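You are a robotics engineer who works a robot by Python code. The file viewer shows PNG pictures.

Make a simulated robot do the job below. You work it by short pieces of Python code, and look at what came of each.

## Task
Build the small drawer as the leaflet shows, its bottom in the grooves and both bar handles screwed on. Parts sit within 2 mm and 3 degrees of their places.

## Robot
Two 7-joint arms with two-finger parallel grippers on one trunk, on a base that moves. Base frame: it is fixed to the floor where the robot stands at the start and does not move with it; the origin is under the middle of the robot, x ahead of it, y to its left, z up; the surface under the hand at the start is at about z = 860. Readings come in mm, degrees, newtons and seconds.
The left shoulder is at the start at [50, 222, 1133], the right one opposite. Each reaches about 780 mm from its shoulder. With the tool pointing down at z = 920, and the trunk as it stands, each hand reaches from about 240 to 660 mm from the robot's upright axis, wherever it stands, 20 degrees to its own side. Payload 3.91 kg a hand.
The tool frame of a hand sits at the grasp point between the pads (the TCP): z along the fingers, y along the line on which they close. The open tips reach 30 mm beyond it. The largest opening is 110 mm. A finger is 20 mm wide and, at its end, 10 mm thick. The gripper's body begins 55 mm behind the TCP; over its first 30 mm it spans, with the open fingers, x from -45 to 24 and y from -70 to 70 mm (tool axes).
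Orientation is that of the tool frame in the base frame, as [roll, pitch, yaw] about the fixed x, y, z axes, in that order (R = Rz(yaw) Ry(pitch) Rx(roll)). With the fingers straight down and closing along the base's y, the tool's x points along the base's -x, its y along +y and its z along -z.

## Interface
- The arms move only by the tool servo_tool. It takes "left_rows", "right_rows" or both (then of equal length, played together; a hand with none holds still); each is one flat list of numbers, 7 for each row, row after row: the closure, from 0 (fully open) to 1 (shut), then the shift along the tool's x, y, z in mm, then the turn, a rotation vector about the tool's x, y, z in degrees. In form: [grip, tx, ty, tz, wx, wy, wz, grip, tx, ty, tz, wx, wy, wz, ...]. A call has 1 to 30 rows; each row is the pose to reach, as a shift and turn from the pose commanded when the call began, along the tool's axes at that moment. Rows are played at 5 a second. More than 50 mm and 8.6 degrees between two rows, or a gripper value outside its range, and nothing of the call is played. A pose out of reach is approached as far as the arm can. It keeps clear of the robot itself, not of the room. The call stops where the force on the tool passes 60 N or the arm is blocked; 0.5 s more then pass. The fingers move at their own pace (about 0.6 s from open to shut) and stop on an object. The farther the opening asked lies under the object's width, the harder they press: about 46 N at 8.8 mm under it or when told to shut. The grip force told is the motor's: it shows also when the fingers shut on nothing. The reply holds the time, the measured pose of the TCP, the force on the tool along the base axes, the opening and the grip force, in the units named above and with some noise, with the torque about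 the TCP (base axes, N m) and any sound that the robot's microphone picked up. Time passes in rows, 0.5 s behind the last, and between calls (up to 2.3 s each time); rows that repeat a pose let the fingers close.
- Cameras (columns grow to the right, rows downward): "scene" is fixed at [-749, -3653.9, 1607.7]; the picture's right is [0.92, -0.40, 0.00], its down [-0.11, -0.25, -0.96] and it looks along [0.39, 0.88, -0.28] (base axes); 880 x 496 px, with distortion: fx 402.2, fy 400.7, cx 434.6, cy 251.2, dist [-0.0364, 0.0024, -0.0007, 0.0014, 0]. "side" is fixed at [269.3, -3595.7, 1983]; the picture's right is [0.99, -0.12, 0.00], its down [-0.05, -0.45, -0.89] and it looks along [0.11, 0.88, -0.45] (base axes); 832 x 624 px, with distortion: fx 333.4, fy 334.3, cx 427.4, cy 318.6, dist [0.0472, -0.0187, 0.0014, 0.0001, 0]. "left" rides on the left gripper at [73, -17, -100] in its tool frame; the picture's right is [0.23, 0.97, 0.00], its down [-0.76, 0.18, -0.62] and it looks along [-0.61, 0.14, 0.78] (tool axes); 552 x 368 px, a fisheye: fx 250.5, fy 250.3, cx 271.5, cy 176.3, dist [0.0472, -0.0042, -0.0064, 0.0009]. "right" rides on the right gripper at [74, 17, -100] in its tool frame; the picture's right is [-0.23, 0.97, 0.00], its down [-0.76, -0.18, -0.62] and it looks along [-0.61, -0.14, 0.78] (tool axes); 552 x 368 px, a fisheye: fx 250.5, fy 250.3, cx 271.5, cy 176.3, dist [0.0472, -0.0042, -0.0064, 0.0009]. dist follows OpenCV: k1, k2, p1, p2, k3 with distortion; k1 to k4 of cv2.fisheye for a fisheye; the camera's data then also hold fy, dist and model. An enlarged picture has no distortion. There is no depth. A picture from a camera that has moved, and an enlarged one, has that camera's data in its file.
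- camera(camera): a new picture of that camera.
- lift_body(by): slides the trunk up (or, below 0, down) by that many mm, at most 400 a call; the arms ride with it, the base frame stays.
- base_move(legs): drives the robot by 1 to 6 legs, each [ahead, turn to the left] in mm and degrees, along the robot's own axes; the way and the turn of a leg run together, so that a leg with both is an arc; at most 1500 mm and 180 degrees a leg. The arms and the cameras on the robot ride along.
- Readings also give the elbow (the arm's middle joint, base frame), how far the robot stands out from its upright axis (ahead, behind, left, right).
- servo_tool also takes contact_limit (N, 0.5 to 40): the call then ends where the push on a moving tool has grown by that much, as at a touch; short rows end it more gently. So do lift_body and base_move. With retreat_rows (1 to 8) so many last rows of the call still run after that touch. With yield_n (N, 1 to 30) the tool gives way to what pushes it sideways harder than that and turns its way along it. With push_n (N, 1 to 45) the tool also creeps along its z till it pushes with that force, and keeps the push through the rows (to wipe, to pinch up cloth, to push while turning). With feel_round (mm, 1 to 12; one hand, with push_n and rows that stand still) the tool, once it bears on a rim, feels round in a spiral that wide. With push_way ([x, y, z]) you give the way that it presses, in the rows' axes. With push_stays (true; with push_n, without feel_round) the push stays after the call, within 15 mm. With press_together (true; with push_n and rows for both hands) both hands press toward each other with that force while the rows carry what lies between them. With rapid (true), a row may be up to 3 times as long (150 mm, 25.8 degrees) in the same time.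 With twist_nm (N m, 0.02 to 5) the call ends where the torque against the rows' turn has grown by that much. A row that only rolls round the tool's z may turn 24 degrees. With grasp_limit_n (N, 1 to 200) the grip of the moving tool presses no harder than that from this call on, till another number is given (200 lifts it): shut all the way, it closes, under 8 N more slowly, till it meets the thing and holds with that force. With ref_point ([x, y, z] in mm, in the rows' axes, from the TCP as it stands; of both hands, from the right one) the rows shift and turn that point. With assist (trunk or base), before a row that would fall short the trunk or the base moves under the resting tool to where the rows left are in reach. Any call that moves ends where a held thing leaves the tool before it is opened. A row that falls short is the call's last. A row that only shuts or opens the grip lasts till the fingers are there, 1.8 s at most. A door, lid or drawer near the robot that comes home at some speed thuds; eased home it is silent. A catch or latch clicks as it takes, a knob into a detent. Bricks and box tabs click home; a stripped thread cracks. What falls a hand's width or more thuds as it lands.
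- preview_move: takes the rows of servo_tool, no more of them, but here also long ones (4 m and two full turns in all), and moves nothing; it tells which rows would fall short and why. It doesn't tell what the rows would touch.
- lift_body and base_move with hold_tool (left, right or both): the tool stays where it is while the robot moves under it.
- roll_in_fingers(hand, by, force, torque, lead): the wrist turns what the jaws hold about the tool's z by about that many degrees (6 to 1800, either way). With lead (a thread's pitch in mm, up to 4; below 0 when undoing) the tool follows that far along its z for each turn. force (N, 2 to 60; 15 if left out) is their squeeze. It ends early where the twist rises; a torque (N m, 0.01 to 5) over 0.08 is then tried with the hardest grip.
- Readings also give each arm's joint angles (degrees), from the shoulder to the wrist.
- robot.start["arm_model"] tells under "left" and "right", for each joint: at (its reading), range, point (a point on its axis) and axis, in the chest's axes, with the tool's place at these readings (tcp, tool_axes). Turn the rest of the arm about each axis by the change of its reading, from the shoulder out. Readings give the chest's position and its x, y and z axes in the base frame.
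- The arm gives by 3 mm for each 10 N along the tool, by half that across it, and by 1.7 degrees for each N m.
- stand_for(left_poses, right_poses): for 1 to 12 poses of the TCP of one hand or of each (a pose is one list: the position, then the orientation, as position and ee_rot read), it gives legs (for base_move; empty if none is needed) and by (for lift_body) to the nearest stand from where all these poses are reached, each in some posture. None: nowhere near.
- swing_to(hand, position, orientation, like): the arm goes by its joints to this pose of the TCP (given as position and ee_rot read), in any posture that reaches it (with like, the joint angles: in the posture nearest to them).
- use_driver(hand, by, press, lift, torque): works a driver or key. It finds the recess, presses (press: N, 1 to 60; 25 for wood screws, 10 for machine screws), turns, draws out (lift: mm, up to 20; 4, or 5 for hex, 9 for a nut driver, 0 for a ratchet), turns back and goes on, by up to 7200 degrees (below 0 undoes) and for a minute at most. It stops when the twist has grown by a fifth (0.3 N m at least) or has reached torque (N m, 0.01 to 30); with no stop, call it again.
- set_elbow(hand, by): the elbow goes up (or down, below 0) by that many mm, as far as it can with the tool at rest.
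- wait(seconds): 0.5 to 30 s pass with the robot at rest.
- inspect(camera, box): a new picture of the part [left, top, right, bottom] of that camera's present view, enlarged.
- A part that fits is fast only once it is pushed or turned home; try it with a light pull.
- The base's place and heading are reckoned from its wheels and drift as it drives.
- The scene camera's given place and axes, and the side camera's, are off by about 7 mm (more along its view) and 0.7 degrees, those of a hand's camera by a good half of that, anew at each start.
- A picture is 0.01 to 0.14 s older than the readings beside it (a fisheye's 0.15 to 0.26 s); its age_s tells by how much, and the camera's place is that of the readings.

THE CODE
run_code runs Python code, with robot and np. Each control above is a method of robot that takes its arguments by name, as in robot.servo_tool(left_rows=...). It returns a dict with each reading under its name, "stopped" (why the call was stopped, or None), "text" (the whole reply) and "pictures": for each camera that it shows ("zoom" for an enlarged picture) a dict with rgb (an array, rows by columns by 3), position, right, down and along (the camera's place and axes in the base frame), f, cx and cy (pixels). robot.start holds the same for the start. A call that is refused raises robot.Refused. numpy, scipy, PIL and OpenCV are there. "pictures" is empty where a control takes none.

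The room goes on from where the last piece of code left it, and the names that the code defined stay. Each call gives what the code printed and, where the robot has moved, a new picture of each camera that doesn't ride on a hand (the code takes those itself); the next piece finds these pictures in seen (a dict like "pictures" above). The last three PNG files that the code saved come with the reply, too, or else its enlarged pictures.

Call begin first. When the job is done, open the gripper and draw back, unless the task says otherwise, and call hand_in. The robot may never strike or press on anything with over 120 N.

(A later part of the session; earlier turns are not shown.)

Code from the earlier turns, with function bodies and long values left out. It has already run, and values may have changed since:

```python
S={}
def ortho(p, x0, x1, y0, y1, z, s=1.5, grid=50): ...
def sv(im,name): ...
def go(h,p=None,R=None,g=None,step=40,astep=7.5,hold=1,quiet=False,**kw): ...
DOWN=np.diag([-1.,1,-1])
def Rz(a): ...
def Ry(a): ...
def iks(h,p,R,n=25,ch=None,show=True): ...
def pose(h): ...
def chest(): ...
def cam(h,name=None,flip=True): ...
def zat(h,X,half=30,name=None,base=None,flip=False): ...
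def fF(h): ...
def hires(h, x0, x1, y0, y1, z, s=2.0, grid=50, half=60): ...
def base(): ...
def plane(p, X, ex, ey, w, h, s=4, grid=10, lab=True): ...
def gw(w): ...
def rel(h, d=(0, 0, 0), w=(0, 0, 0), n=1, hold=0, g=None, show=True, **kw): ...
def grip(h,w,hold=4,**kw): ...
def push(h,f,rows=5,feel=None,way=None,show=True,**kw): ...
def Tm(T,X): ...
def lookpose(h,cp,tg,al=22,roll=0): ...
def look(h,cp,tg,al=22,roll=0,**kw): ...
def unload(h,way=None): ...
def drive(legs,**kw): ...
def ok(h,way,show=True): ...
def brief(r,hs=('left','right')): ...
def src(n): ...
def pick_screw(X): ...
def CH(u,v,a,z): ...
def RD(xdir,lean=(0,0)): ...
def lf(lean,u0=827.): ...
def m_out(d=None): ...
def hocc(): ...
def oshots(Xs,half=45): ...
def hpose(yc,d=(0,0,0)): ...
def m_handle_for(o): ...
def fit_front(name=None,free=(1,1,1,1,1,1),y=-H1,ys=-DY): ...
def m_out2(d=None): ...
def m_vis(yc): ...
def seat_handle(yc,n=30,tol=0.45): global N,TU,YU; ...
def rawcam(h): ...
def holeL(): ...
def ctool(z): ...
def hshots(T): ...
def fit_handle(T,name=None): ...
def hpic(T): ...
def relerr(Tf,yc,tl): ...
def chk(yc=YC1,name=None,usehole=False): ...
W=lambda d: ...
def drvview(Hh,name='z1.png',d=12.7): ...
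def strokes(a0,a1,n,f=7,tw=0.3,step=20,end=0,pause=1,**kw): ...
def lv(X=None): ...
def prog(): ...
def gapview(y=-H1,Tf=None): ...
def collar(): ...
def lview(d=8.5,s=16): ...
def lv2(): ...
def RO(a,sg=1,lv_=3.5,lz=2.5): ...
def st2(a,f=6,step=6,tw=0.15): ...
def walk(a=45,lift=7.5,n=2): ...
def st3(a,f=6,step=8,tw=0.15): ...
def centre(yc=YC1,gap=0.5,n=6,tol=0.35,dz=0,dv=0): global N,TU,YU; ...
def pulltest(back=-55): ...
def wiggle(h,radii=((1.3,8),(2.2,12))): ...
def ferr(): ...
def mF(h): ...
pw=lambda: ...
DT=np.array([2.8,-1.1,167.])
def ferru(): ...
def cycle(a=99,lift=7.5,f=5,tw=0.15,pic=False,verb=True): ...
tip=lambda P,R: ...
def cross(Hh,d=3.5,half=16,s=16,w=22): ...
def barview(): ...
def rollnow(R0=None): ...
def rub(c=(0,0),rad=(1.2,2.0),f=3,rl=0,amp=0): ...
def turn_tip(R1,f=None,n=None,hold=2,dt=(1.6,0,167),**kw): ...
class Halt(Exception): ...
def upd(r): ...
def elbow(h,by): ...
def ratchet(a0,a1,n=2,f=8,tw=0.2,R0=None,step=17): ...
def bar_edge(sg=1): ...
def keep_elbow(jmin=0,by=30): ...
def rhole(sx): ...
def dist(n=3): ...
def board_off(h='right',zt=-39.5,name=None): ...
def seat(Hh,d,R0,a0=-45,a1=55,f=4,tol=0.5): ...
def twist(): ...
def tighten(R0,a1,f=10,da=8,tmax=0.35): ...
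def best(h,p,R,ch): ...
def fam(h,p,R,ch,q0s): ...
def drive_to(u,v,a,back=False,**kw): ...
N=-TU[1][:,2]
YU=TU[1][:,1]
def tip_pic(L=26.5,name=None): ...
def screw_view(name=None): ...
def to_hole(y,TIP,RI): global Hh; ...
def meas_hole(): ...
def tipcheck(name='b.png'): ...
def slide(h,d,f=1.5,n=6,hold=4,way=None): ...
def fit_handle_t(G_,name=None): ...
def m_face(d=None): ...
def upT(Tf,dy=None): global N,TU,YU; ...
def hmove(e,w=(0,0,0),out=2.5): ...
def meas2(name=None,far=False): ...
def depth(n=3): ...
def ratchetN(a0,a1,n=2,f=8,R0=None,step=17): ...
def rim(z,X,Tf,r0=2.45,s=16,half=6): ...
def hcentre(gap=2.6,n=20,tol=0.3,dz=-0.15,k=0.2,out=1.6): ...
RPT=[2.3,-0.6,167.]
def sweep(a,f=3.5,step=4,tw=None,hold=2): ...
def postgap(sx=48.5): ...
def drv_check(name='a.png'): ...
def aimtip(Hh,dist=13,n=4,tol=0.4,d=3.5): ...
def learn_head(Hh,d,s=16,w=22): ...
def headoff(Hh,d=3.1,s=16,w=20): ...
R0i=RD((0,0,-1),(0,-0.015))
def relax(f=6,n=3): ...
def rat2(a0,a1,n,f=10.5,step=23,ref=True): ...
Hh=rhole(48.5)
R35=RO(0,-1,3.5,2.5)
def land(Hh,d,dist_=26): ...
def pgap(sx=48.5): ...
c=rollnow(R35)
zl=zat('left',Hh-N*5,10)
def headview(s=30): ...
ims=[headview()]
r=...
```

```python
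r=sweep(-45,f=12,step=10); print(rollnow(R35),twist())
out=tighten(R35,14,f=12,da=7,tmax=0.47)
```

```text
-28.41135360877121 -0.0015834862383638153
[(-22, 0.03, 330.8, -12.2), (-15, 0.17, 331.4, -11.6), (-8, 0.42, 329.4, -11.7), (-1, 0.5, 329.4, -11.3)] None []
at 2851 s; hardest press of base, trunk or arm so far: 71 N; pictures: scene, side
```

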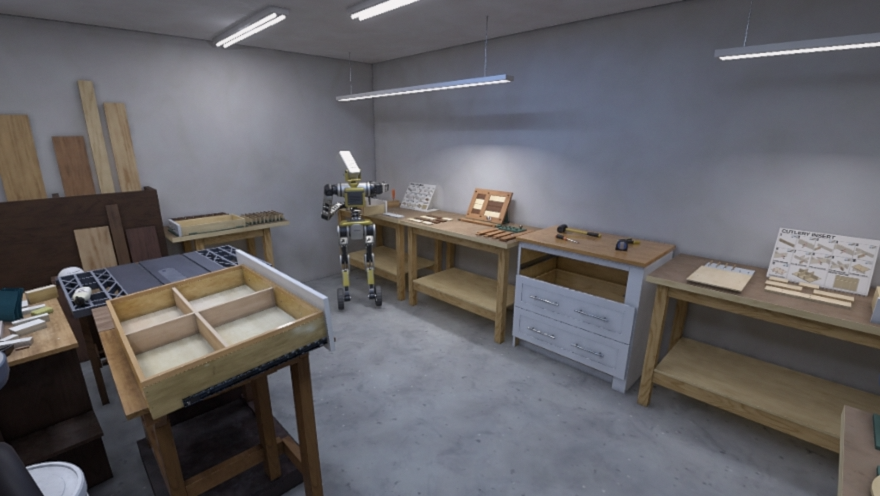

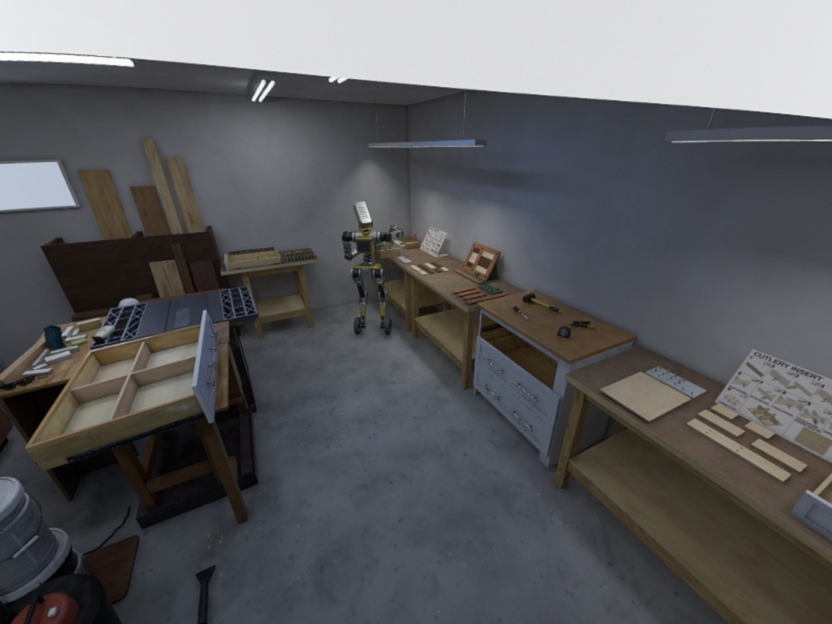

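```python
r=sweep(-22,f=5,step=8); unload('left',way=N)
rel('left',W((-12,0,0)),n=4,hold=1); rel('left',W((-25,0,0)),n=2,hold=2)
Hh=rhole(-48); print(Hh); R35=R0i
R1=R0i@Rz(-10); p1=tip(Hh-N*31,R1)
pm=tip(Hh-N*31+YU*30,R0i@Rz(66))
if ok('left',[(pm,R0i@Rz(66)),(p1,R1)]):
    go('left',pm,R0i@Rz(66),step=25,hold=0); go('left',p1,R1,hold=2)
    print(S['left_joint angles'])
    e=cross(Hh,3.1); sv(cross.im,'b.png')
    land(Hh,3.1)
```

```text
t=2855 stop=None | l p=[316.8 472.8 933.5] z=[ 0.998  0.048 -0.039] x=[-0.06  0.92 -0.39] F=[-0.4  0.3 -1.2] T=[0.02 0.06 0.  ] w=26.4 g=46
   hardest press of base, trunk or arm so far: 71 N
t=2856 stop=None | l p=[292.3 472.6 931. ] z=[ 0.998  0.049 -0.04 ] x=[-0.06  0.92 -0.39] F=[-0.7 -0.4 -0.1] T=[ 0.01  0.05 -0.02] w=26.4 g=46
   hardest press of base, trunk or arm so far: 71 N
[492.55 386.86 922.92]
every row is in reach
t=2857 stop=None | l p=[294.6 415.2 927.7] z=[ 1.    -0.012 -0.008] x=[ 0.01  0.91 -0.41] F=[ 0.3 -0.9 -0.8] T=[ 0.01  0.06 -0.01] w=26.4 g=46
   hardest press of base, trunk or arm so far: 71 N
t=2859 stop=None | l p=[295.7 392.4 926.8] z=[ 1.    -0.013 -0.01 ] x=[-0.01 -0.17 -0.99] F=[-0.4  0.4 -1.2] T=[ 0.04  0.03 -0.02] w=26.4 g=46
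   hardest press of base, trunk or arm so far: 71 N
[11.6, 11.0, -26.3, 102.2, 80.8, -37.7, -50.3]
cross q=0.94 ang 50  head-tip [27.04 -3.51  4.45]
cross q=0.94 ang 50  head-tip [27.04 -3.51  4.45]
cross q=0.93 ang 50  head-tip [25.71 -0.32 -0.05]
cross q=0.93 ang 50  head-tip [25.71 -0.32 -0.05]
  head-tip at contact [ 0.25 -0.38] q 0.99
    lat [-0.  -0.1 -0. ]
  head-tip at contact [0.12 1.38] q 0.99
    lat [-0.  -0.2 -0.9]
  head-tip at contact [0.19 1.56] q 0.99
    lat [-0.  -0.4 -1.9]
dist 7.8
at 2867 s; hardest press of base, trunk or arm so far: 71 N; pictures: scene, side, b.png, a.png
```

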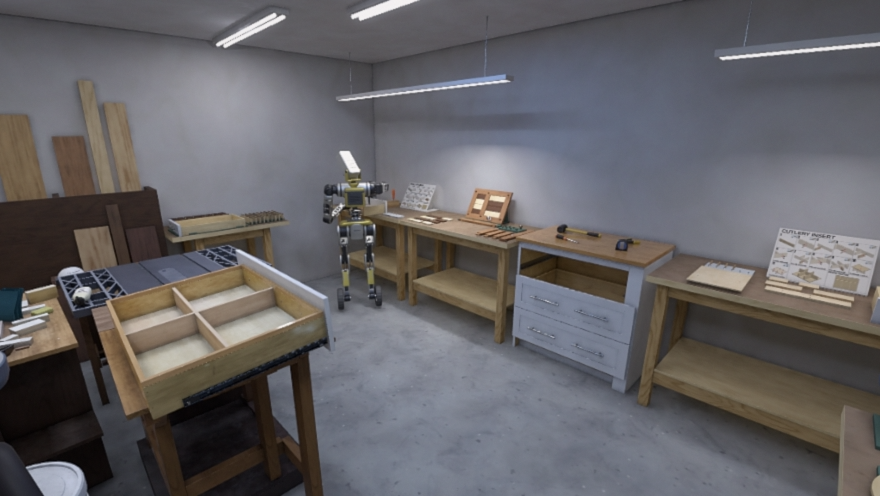

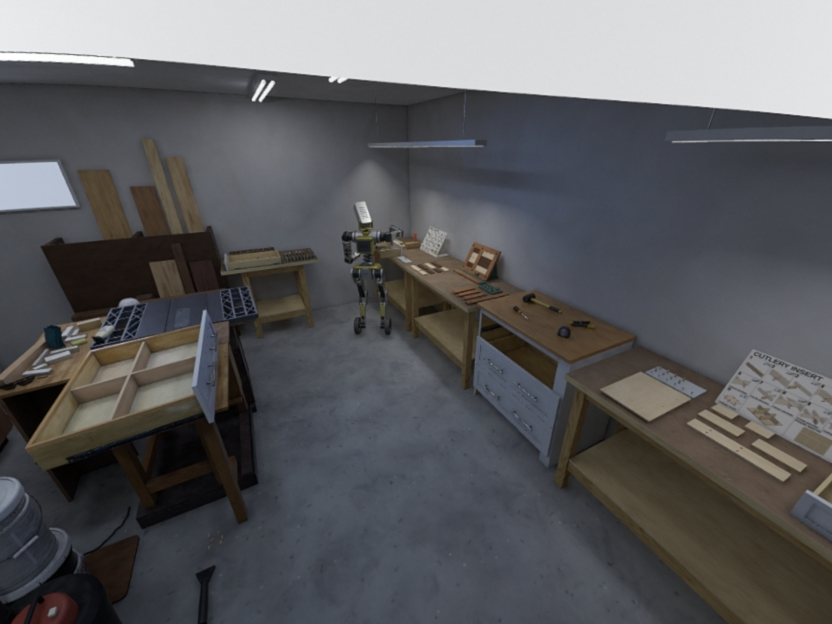

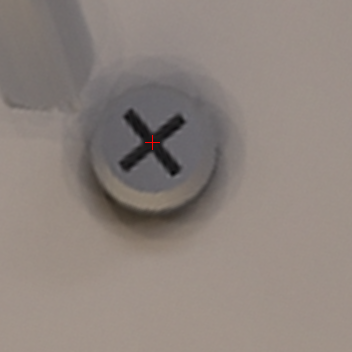

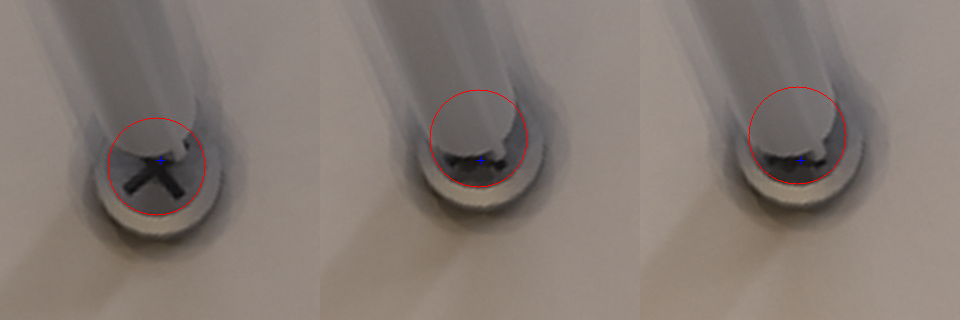

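```python
def tighten(R0,a1,f=10,da=8,tmax=0.35):
    out=[]
    while rollnow(R0)<a1-2:
        d=da if (not out or out[-1][1]>0.05) else 2*da
        r=upd(robot.servo_tool(left_rows=[1.,0,0,0,0,0,d/2.]+[1.,0,0,0,0,0,float(d)]*3,push_n=f,ref_point=RPT))
        out.append((round(rollnow(R0)),float(round(twist(),2)),float(round(pose('left')[0]@N,1)),float(round(fF('left')@N,1))))
        pk=max(o[1] for o in out)
        if r['stopped'] or out[-1][1]>=tmax or (pk>0.15 and out[-1][1]<pk-0.1): break
    print(out,r['stopped'],[x for x in r['text'].split('\n') if 'sound' in x or 'hear' in x]); return out
relax(6,2); push('left',12,rows=5)
out=tighten(R35,80,f=12,da=8,tmax=0.47)
```

```text
lat [-0.  -0.4 -1.9] [-1.51 -0.94 -2.6 ]
  lat [-0.  -0.5 -1.3] [-5.33 -0.61 -2.  ]
t=2870 stop=None | l p=[327.3 390.6 930.2] z=[ 1.    -0.017 -0.009] x=[-0.01 -0.17 -0.98] F=[-11.2  -0.6  -0.6] T=[ 0.    0.06 -0.13] w=26.4 g=46
   hardest press of base, trunk or arm so far: 71 N
[(-2, 0.0, 326.2, -12.1), (14, 0.03, 326.8, -11.8), (30, 0.13, 326.5, -11.1), (37, 0.16, 326.1, -11.6), (46, 0.23, 326.1, -11.3), (53, 0.24, 326.1, -12.0), (62, 0.29, 326.1, -13.4), (70, 0.19, 326.9, -12.9), (77, 0.39, 327.0, -12.7), (85, 0.37, 326.3, -12.2)] None []
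at 2880 s; hardest press of base, trunk or arm so far: 71 N; pictures: scene, side
```

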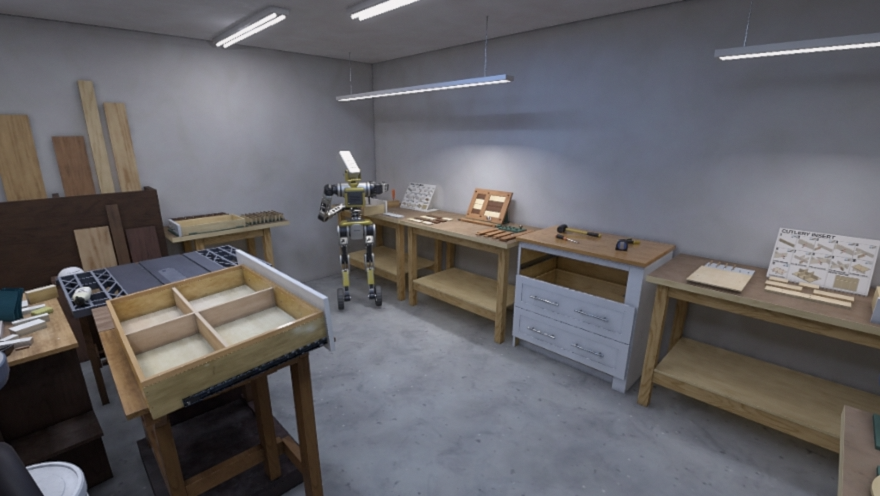

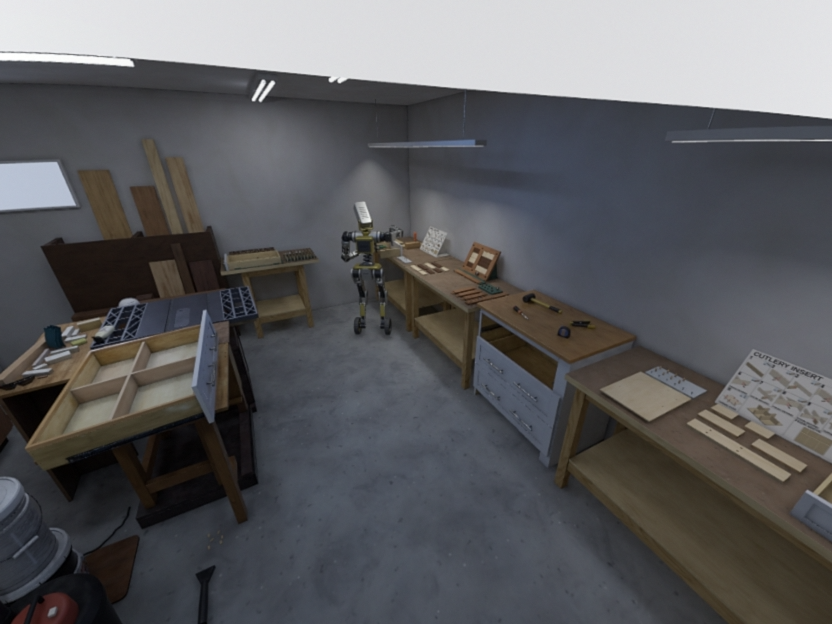

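```python
r=sweep(-70,f=12,step=12)
out=tighten(R35,80,f=12,da=7,tmax=0.5)
r=sweep(-20,f=5,step=8); unload('left',way=N)
rel('left',W((-12,0,0)),n=4,hold=1); rel('left',W((-30,0,0)),n=2,hold=2)
print(bar_edge()); e=cross(Hh,3.1); sv(cross.im,'b.png'); sv(barview(),'a.png')
print(pose('left'),pose('right'),base(),chest())
```

```text
[(23, -0.0, 327.1, -11.6), (36, 0.48, 327.6, -10.8), (43, 0.21, 327.5, -12.9)] None []
t=2890 stop=None | l p=[316.1 387.7 929.9] z=[ 1.    -0.012 -0.008] x=[-0.    0.41 -0.91] F=[ 0.6 -1.2 -0.2] T=[0.01 0.03 0.03] w=26.4 g=46
   hardest press of base, trunk or arm so far: 71 N
t=2890 stop=None | l p=[285.6 388.7 930.9] z=[ 1.    -0.01  -0.009] x=[-0.    0.41 -0.91] F=[ 0.5 -0.3 -0.7] T=[0.03 0.04 0.01] w=26.4 g=46
   hardest press of base, trunk or arm so far: 71 N
(array([-0.12, -1.21]), 17)
cross q=0.93 ang 65  head-tip [36.57 -0.44 -0.04]
(array([285.56, 388.67, 930.9 ]), array([[-0.  ,  0.01,  1.  ],
       [ 0.41,  0.91, -0.01],
       [-0.91,  0.41, -0.01]])) (array([502.92, 433.86, 942.1 ]), array([[ 0.01,  1.  ,  0.  ],
       [ 1.  , -0.01,  0.  ],
       [ 0.  ,  0.  , -1.  ]])) [51.14  4.27 62.3 ] (array([  53.28,    0.19, 1146.6 ]), array([[ 0.47, -0.88,  0.  ],
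       [ 0.88,  0.47,  0.  ],
       [-0.  ,  0.  ,  1.  ]]))
at 2891 s; hardest press of base, trunk or arm so far: 71 N; pictures: scene, side, b.png, a.png
```

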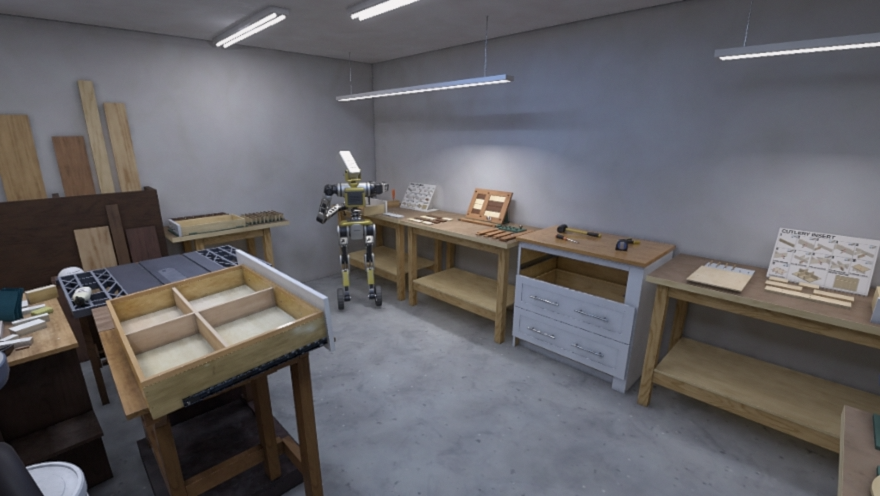

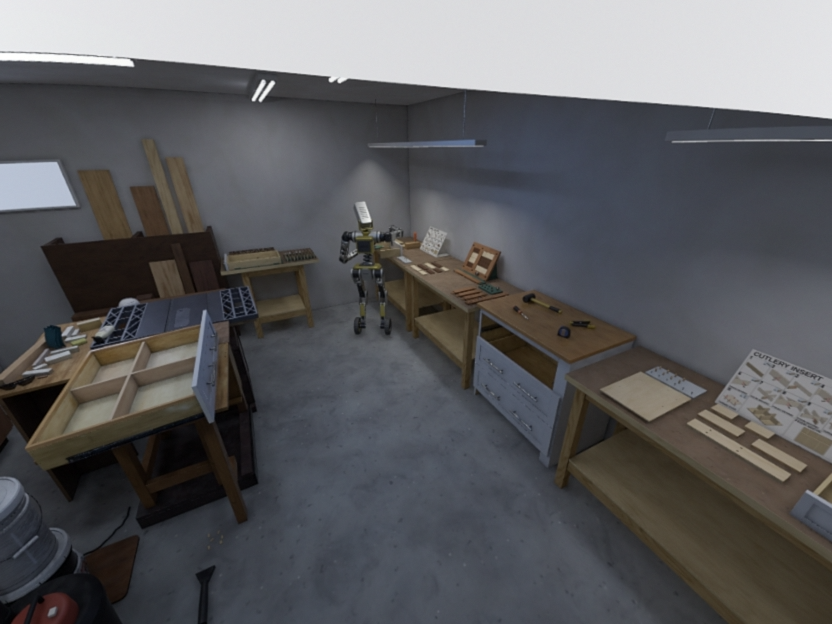

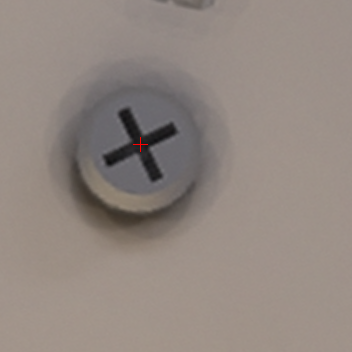

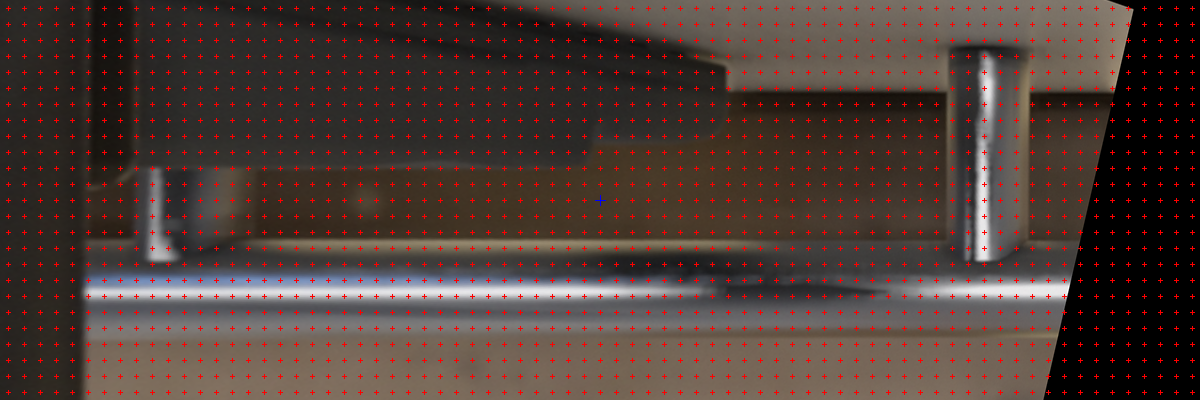

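```python
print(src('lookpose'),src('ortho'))
grip('right',44,show=False); rel('right',(0,0,70),n=4,hold=0); 
p,R=pose('right')
print(ok('right',[(np.array([500,330,1110]),R)]))
go('right',(500,330,1110),R,hold=3)
b=cam('right','a.png')
sv(ortho(b,230,1000,-150,900,858.7,0.9,50),'b.png')
```

```text
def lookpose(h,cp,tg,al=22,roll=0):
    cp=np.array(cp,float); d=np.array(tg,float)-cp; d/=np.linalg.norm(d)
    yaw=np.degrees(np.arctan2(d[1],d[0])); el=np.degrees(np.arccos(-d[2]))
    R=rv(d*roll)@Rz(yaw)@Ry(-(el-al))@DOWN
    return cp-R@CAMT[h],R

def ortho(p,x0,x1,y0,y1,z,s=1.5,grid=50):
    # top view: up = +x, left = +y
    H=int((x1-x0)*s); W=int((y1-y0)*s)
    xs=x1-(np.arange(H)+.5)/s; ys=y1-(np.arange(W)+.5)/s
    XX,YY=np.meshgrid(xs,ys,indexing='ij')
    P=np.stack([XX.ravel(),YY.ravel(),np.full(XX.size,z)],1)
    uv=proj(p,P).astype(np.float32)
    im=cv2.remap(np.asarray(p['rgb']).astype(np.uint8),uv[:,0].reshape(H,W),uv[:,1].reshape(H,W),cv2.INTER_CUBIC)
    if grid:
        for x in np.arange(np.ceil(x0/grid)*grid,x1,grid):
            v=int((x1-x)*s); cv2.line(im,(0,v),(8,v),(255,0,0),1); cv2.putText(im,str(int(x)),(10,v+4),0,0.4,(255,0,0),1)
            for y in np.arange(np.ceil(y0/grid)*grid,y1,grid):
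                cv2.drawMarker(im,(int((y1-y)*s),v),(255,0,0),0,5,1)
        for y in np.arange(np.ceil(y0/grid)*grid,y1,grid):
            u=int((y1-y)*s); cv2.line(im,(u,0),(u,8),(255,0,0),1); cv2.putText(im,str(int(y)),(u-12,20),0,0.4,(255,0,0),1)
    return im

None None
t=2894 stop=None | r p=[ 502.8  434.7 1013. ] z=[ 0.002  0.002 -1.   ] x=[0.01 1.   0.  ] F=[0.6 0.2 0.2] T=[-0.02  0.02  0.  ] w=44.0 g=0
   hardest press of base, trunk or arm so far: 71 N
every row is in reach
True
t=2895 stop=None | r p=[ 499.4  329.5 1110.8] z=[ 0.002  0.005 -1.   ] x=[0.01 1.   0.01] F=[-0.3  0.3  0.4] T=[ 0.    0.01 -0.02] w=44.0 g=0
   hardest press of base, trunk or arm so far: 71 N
at 2895 s; hardest press of base, trunk or arm so far: 71 N; pictures: scene, side, a.png, b.png
```

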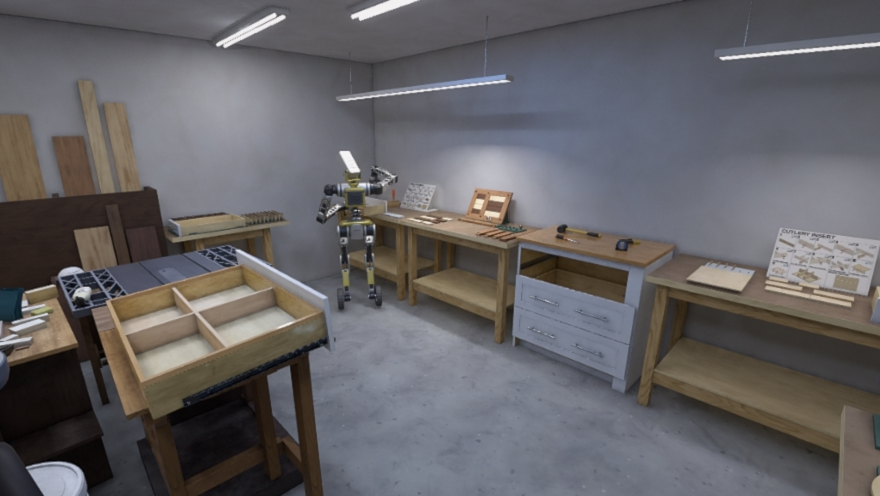

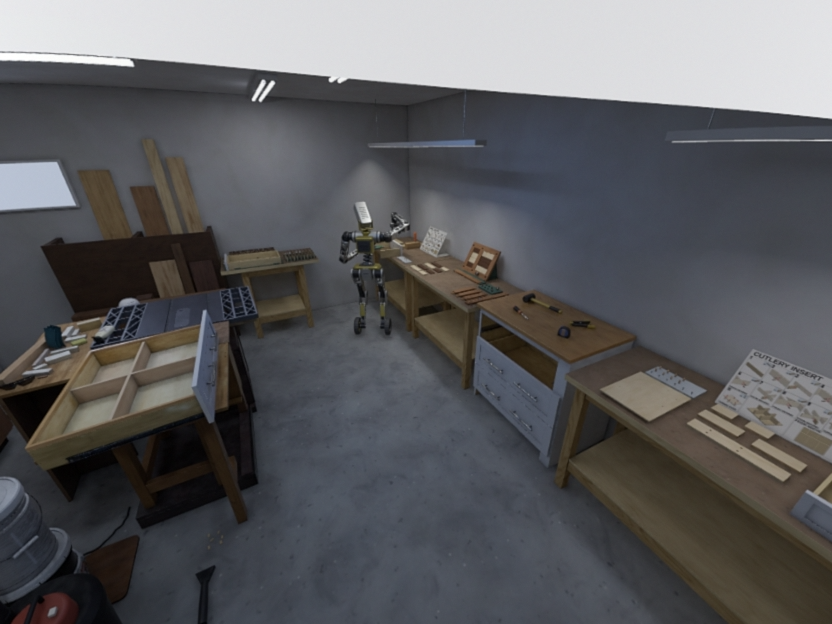

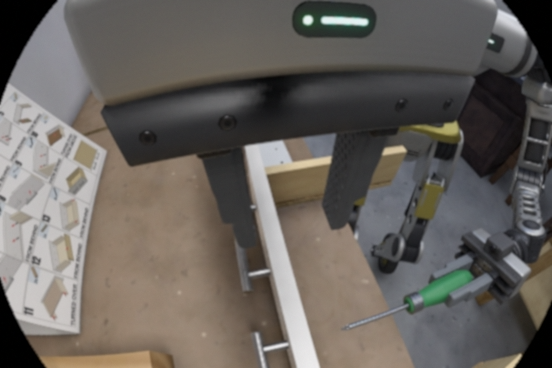

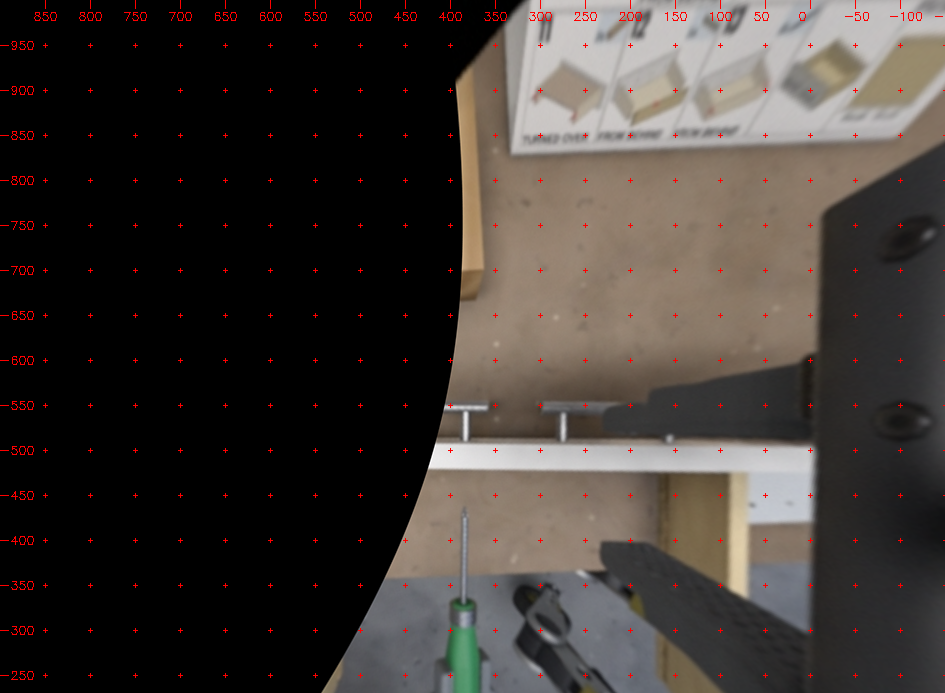

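```python
p,R=lookpose('right',(470,200,1250),(600,150,858)); print(p,ok('right',[(p,R)]))
look('right',(470,200,1250),(600,150,858))
b=cam('right','a.png')
sv(hires('right',380,720,-220,600,858.7,s=1.3,grid=50,half=80),'b.png')
# leaflet, lower rows
ex=np.array([0,-1.,0]); ey=-np.array([np.sin(np.radians(26)),0,np.cos(np.radians(26))]); ims=[]
for v in (290,200,110,20):
    X=np.array([838,v,858.7])-ey*60; z=zat('right',X,45,base=b); ims.append(plane(z,X,ex,ey,110,130,4,0))
sv(np.hstack(ims),'c.png')
```

```text
every row is in reach
[ 528.93  159.12 1146.94] True
at 2898 s; hardest press of base, trunk or arm so far: 71 N; pictures: scene, side, a.png, b.png, c.png
```

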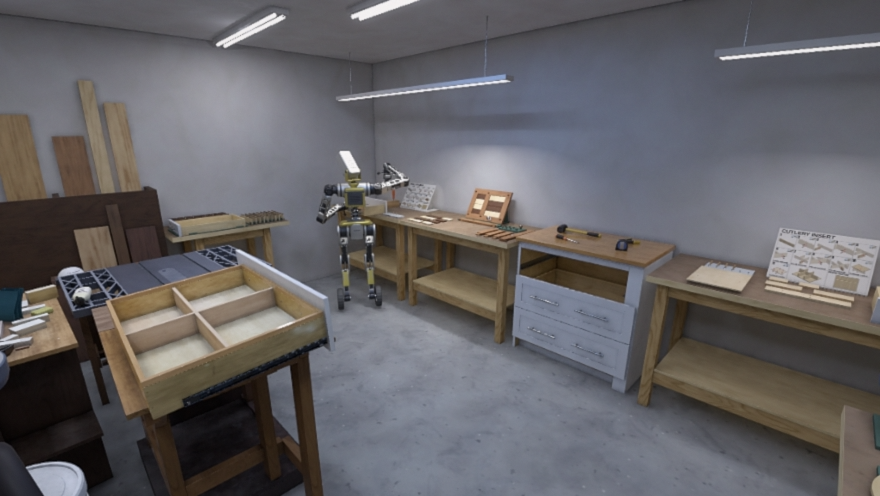

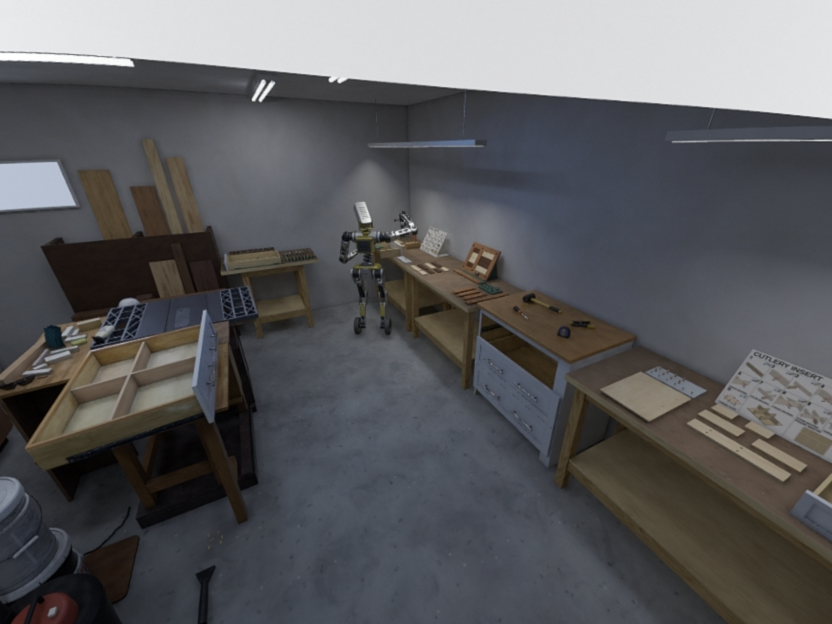

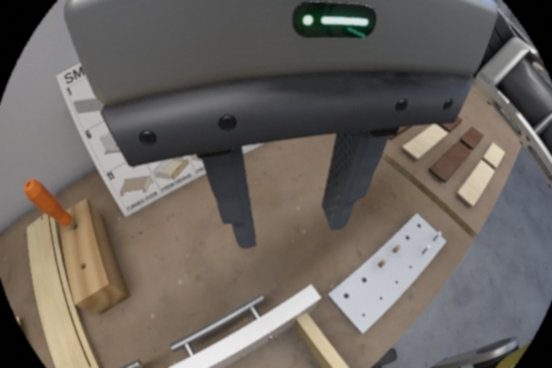

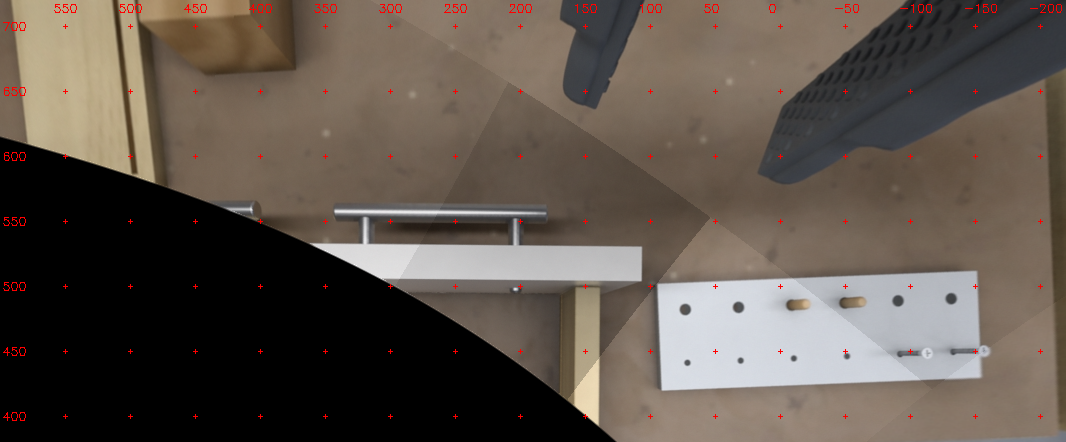

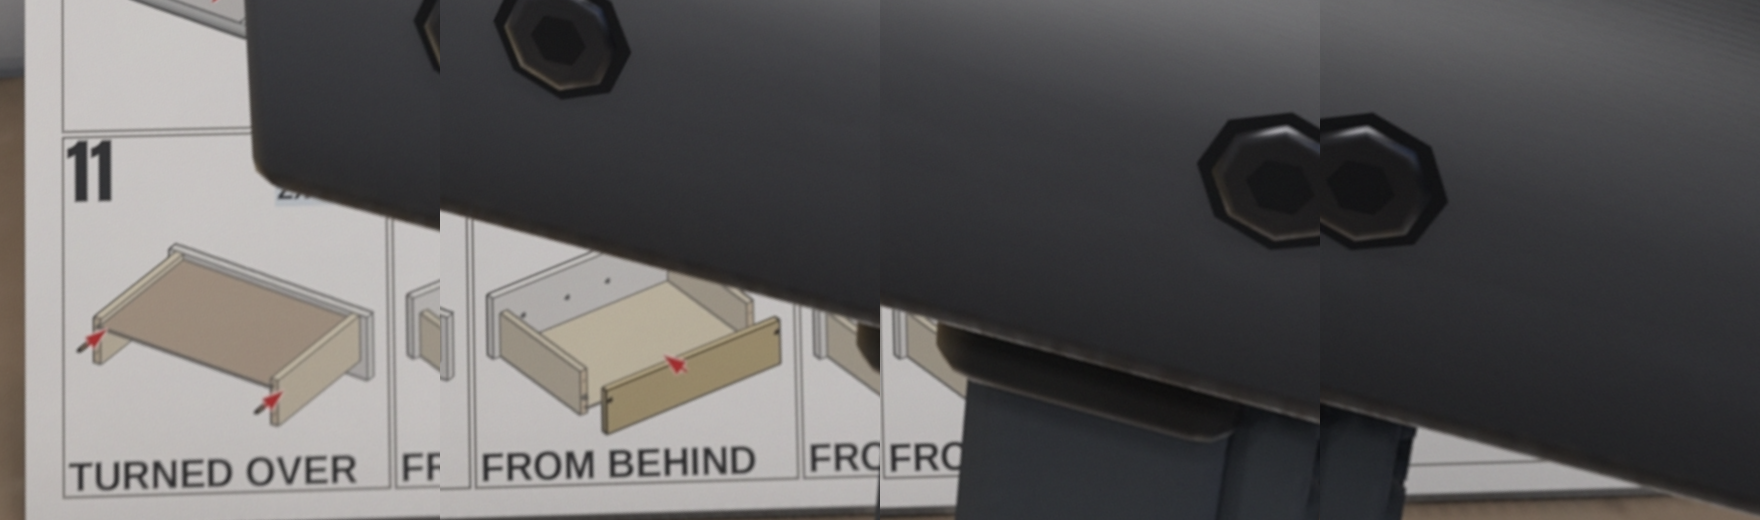

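```python
def RB(ahead,left,z,b=None):
    b=base() if b is None else b; return np.array([b[0],b[1],0])+Rz(b[2])@np.array([ahead,left,0.])+[0,0,z]
hd=base()[2]
pR=RB(330,-260,1130); RR=Rz(hd)@DOWN
print(ok('right',[(pR,RR)]), S['right_joint angles'])
go('right',pR,RR,g=gw(30))
p,R=pose('left'); p1=p+[-20,0,150]; print(ok('left',[(p1,R)])); go('left',p1,R)
pL=RB(380,230,1190); 
for yaw in (0,-30,-62,-90):
    print(yaw,ok('left',[(pL,Rz(hd+yaw)@Ry(-25)@DOWN)]))
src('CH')
print(S['left_joint angles'],S['stands out'])
```

```text
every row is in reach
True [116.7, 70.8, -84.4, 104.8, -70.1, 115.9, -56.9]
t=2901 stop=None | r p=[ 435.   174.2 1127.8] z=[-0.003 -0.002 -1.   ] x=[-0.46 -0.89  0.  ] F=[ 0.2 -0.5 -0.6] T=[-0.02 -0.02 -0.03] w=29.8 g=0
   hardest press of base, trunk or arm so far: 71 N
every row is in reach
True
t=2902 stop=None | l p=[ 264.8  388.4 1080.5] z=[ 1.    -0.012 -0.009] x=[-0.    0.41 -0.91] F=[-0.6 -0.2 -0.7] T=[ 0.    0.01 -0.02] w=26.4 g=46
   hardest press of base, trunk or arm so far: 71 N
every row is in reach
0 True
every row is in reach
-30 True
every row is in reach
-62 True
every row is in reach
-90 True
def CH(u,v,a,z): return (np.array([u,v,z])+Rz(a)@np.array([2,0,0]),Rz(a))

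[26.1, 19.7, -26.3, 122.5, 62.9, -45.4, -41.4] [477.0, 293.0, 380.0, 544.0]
at 2902 s; hardest press of base, trunk or arm so far: 71 N; pictures: scene, side
```

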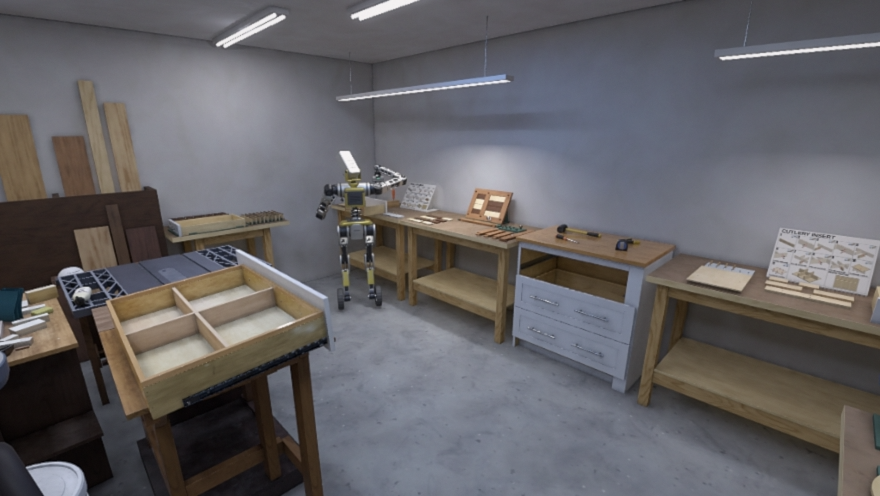

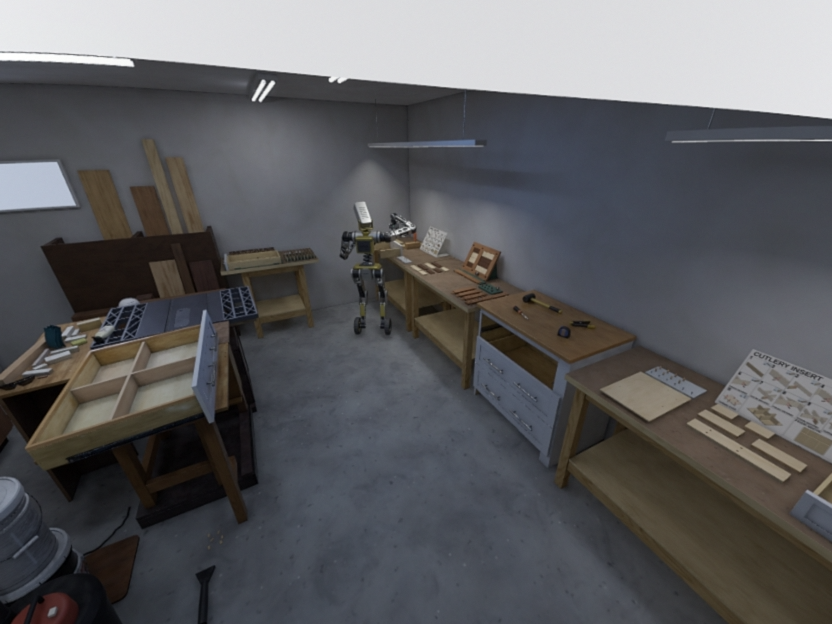

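```python
for st in [(40,280,-25),(60,270,-20),(30,320,-35),(70,250,-12)]:
    for z in (1146,1200):
        o=[]
        for zz in (1035,1125):
            s_=iks('left',(722,418,zz),Rz(-10)@DOWN,n=8,ch=CH(*st,z),show=False); o.append((np.round(s_[0][0]).tolist(),round(s_[0][1])) if s_ else None)
        print(st,z,o)
```

```text
(40, 280, -25) 1146 [([106.0, -3.0, 106.0, 50.0, -111.0, -89.0, -29.0], 20), ([114.0, 2.0, 106.0, 37.0, -118.0, -99.0, -23.0], 16)]
(40, 280, -25) 1200 [([99.0, -4.0, 104.0, 52.0, -105.0, -86.0, -31.0], 19), ([109.0, -2.0, 106.0, 46.0, -114.0, -93.0, -27.0], 21)]
(60, 270, -20) 1146 [([107.0, -9.0, 108.0, 52.0, -112.0, -89.0, -30.0], 14), ([114.0, -4.0, 109.0, 39.0, -118.0, -98.0, -24.0], 17)]
(60, 270, -20) 1200 [([97.0, 42.0, -98.0, 54.0, -84.0, 90.0, -158.0], 14), ([110.0, -7.0, 109.0, 48.0, -115.0, -92.0, -28.0], 16)]
(30, 320, -35) 1146 [([108.0, 1.0, 105.0, 58.0, -113.0, -87.0, -32.0], 24), ([117.0, 5.0, 105.0, 48.0, -121.0, -96.0, -26.0], 19)]
(30, 320, -35) 1200 [([101.0, 0.0, 104.0, 61.0, -107.0, -83.0, -34.0], 23), ([112.0, 2.0, 105.0, 55.0, -116.0, -90.0, -30.0], 25)]
(70, 250, -12) 1146 [([104.0, -12.0, 106.0, 41.0, -109.0, -92.0, -26.0], 11), ([110.0, -3.0, 105.0, 24.0, -111.0, -103.0, -18.0], 12)]
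(70, 250, -12) 1200 [([96.0, -14.0, 99.0, 45.0, -100.0, -89.0, -28.0], 9), ([107.0, -9.0, 107.0, 37.0, -112.0, -95.0, -24.0], 14)]
at 2902 s; hardest press of base, trunk or arm so far: 71 N; pictures: none, as the robot has not moved
```

```python
RL=Rz(hd)@Ry(-25)@DOWN; pL=RB(380,230,1205)
go('left',pL,RL); print(S['left_joint angles'],Tm(pose('left'),DT))
drive([[-130,0]])
drive_to(-90,330,-30)
```

```text
t=2905 stop=None | l p=[  24.4  448.6 1206.3] z=[ 0.194  0.372 -0.908] x=[-0.42 -0.8  -0.42] F=[ 0.   0.6 -1.3] T=[-0.01  0.    0.  ] w=26.4 g=47
   hardest press of base, trunk or arm so far: 71 N
[104.1, 53.8, -55.4, 116.5, 96.0, -116.0, 62.2] [  56.6   507.95 1053.53]
t=2907 stop=None | l p=[ -38.5  331.8 1205. ] z=[ 0.194  0.375 -0.906] x=[-0.42 -0.8  -0.42] F=[ 0.   0.1 -0.8] T=[-0.02  0.02  0.04] w=26.4 g=46 | r p=[ 373.5   57.8 1129.2] z=[-0.002 -0.001 -1.   ] x=[-0.46 -0.89  0.  ] F=[-0.4  0.  -0.1] T=[-0.   -0.01  0.01] w=29.8 g=0
   hardest press of base, trunk or arm so far: 71 N
base [  -7.36 -115.55   62.2 ] out [404.0, 293.0, 524.0, 545.0]
t=2917 stop=None | l p=[ 358.9  320.8 1206.3] z=[ 0.349 -0.238 -0.906] x=[-0.75  0.51 -0.42] F=[-0.2 -0.  -1. ] T=[0.02 0.02 0.03] w=26.4 g=46 | r p=[  39.5  -57.9 1129.6] z=[-0.002  0.003 -1.   ] x=[-0.83  0.56  0.  ] F=[0.3 0.3 0.2] T=[-0.02 -0.02  0.02] w=29.8 g=0
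   hardest press of base, trunk or arm so far: 71 N
base [-93.28 341.92 -34.4 ] out [404.0, 293.0, 524.0, 544.0]
at 2917 s; hardest press of base, trunk or arm so far: 71 N; pictures: scene, side
```

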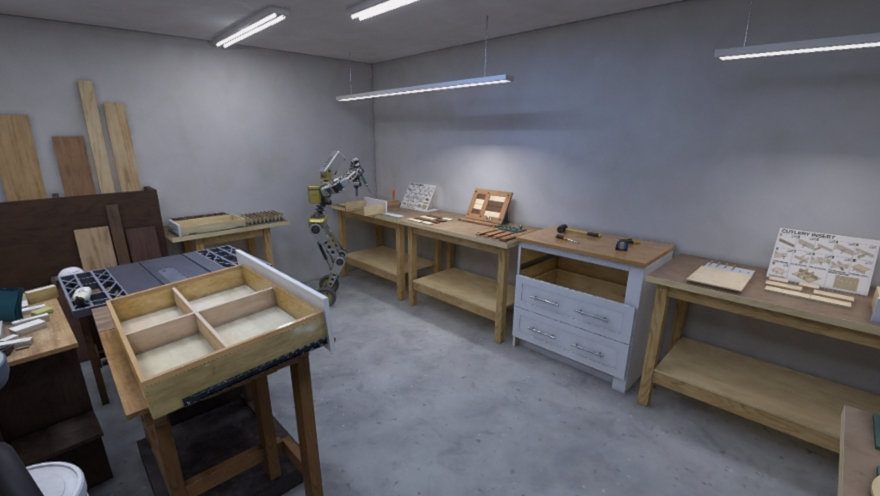

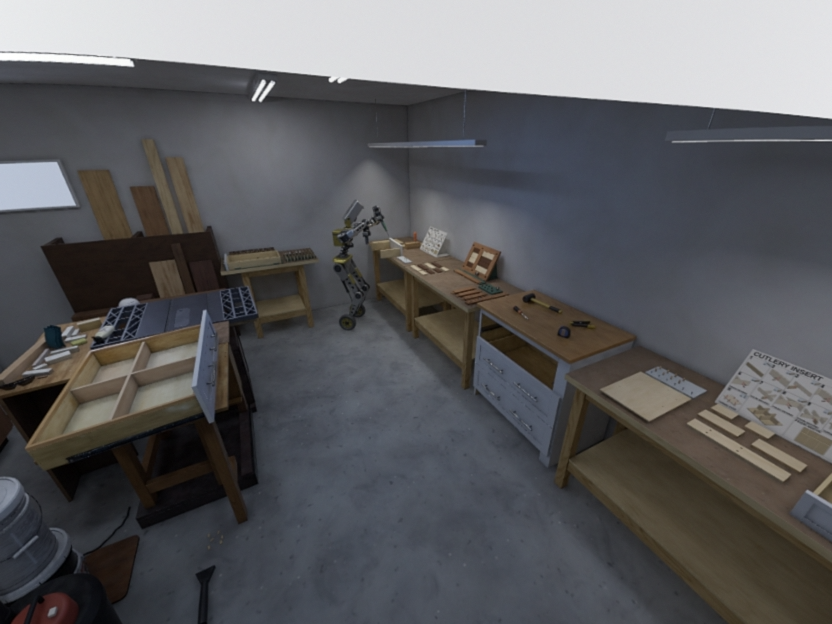

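```python
drive_to(45,300,-30)
Rv=Rz(-20)@DOWN
# make the driver itself vertical
p1=np.array([700,415,1135.]); 
print(ok('left',[(np.array([600,380,1190.]),Rv),(p1,Rv)]))
go('left',(600,380,1190),Rv,hold=3)
b=cam('left','a.png'); sv(ortho(b,500,900,250,600,929,2,25),'b.png')
```

```text
t=2920 stop=None | l p=[ 499.6  313.5 1205.3] z=[ 0.369 -0.21  -0.906] x=[-0.79  0.45 -0.42] F=[-0.1  0.7 -0.8] T=[ 0.02  0.05 -0.01] w=26.4 g=46 | r p=[ 212.5  -88.1 1129.3] z=[-0.001  0.002 -1.   ] x=[-0.87  0.49  0.  ] F=[-0.1 -0.1 -0.1] T=[ 0.02 -0.02 -0.03] w=29.8 g=0
   hardest press of base, trunk or arm so far: 71 N
base [ 52.01 299.9  -30.  ] out [404.0, 293.0, 525.0, 544.0]
every row is in reach
True
t=2922 stop=None | l p=[ 599.1  379.3 1188.3] z=[-0.001  0.002 -1.   ] x=[-0.94  0.34  0.  ] F=[ 0.2  0.3 -0.6] T=[ 0.01  0.02 -0.02] w=26.4 g=46
   hardest press of base, trunk or arm so far: 71 N
at 2922 s; hardest press of base, trunk or arm so far: 71 N; pictures: scene, side, a.png, b.png
```

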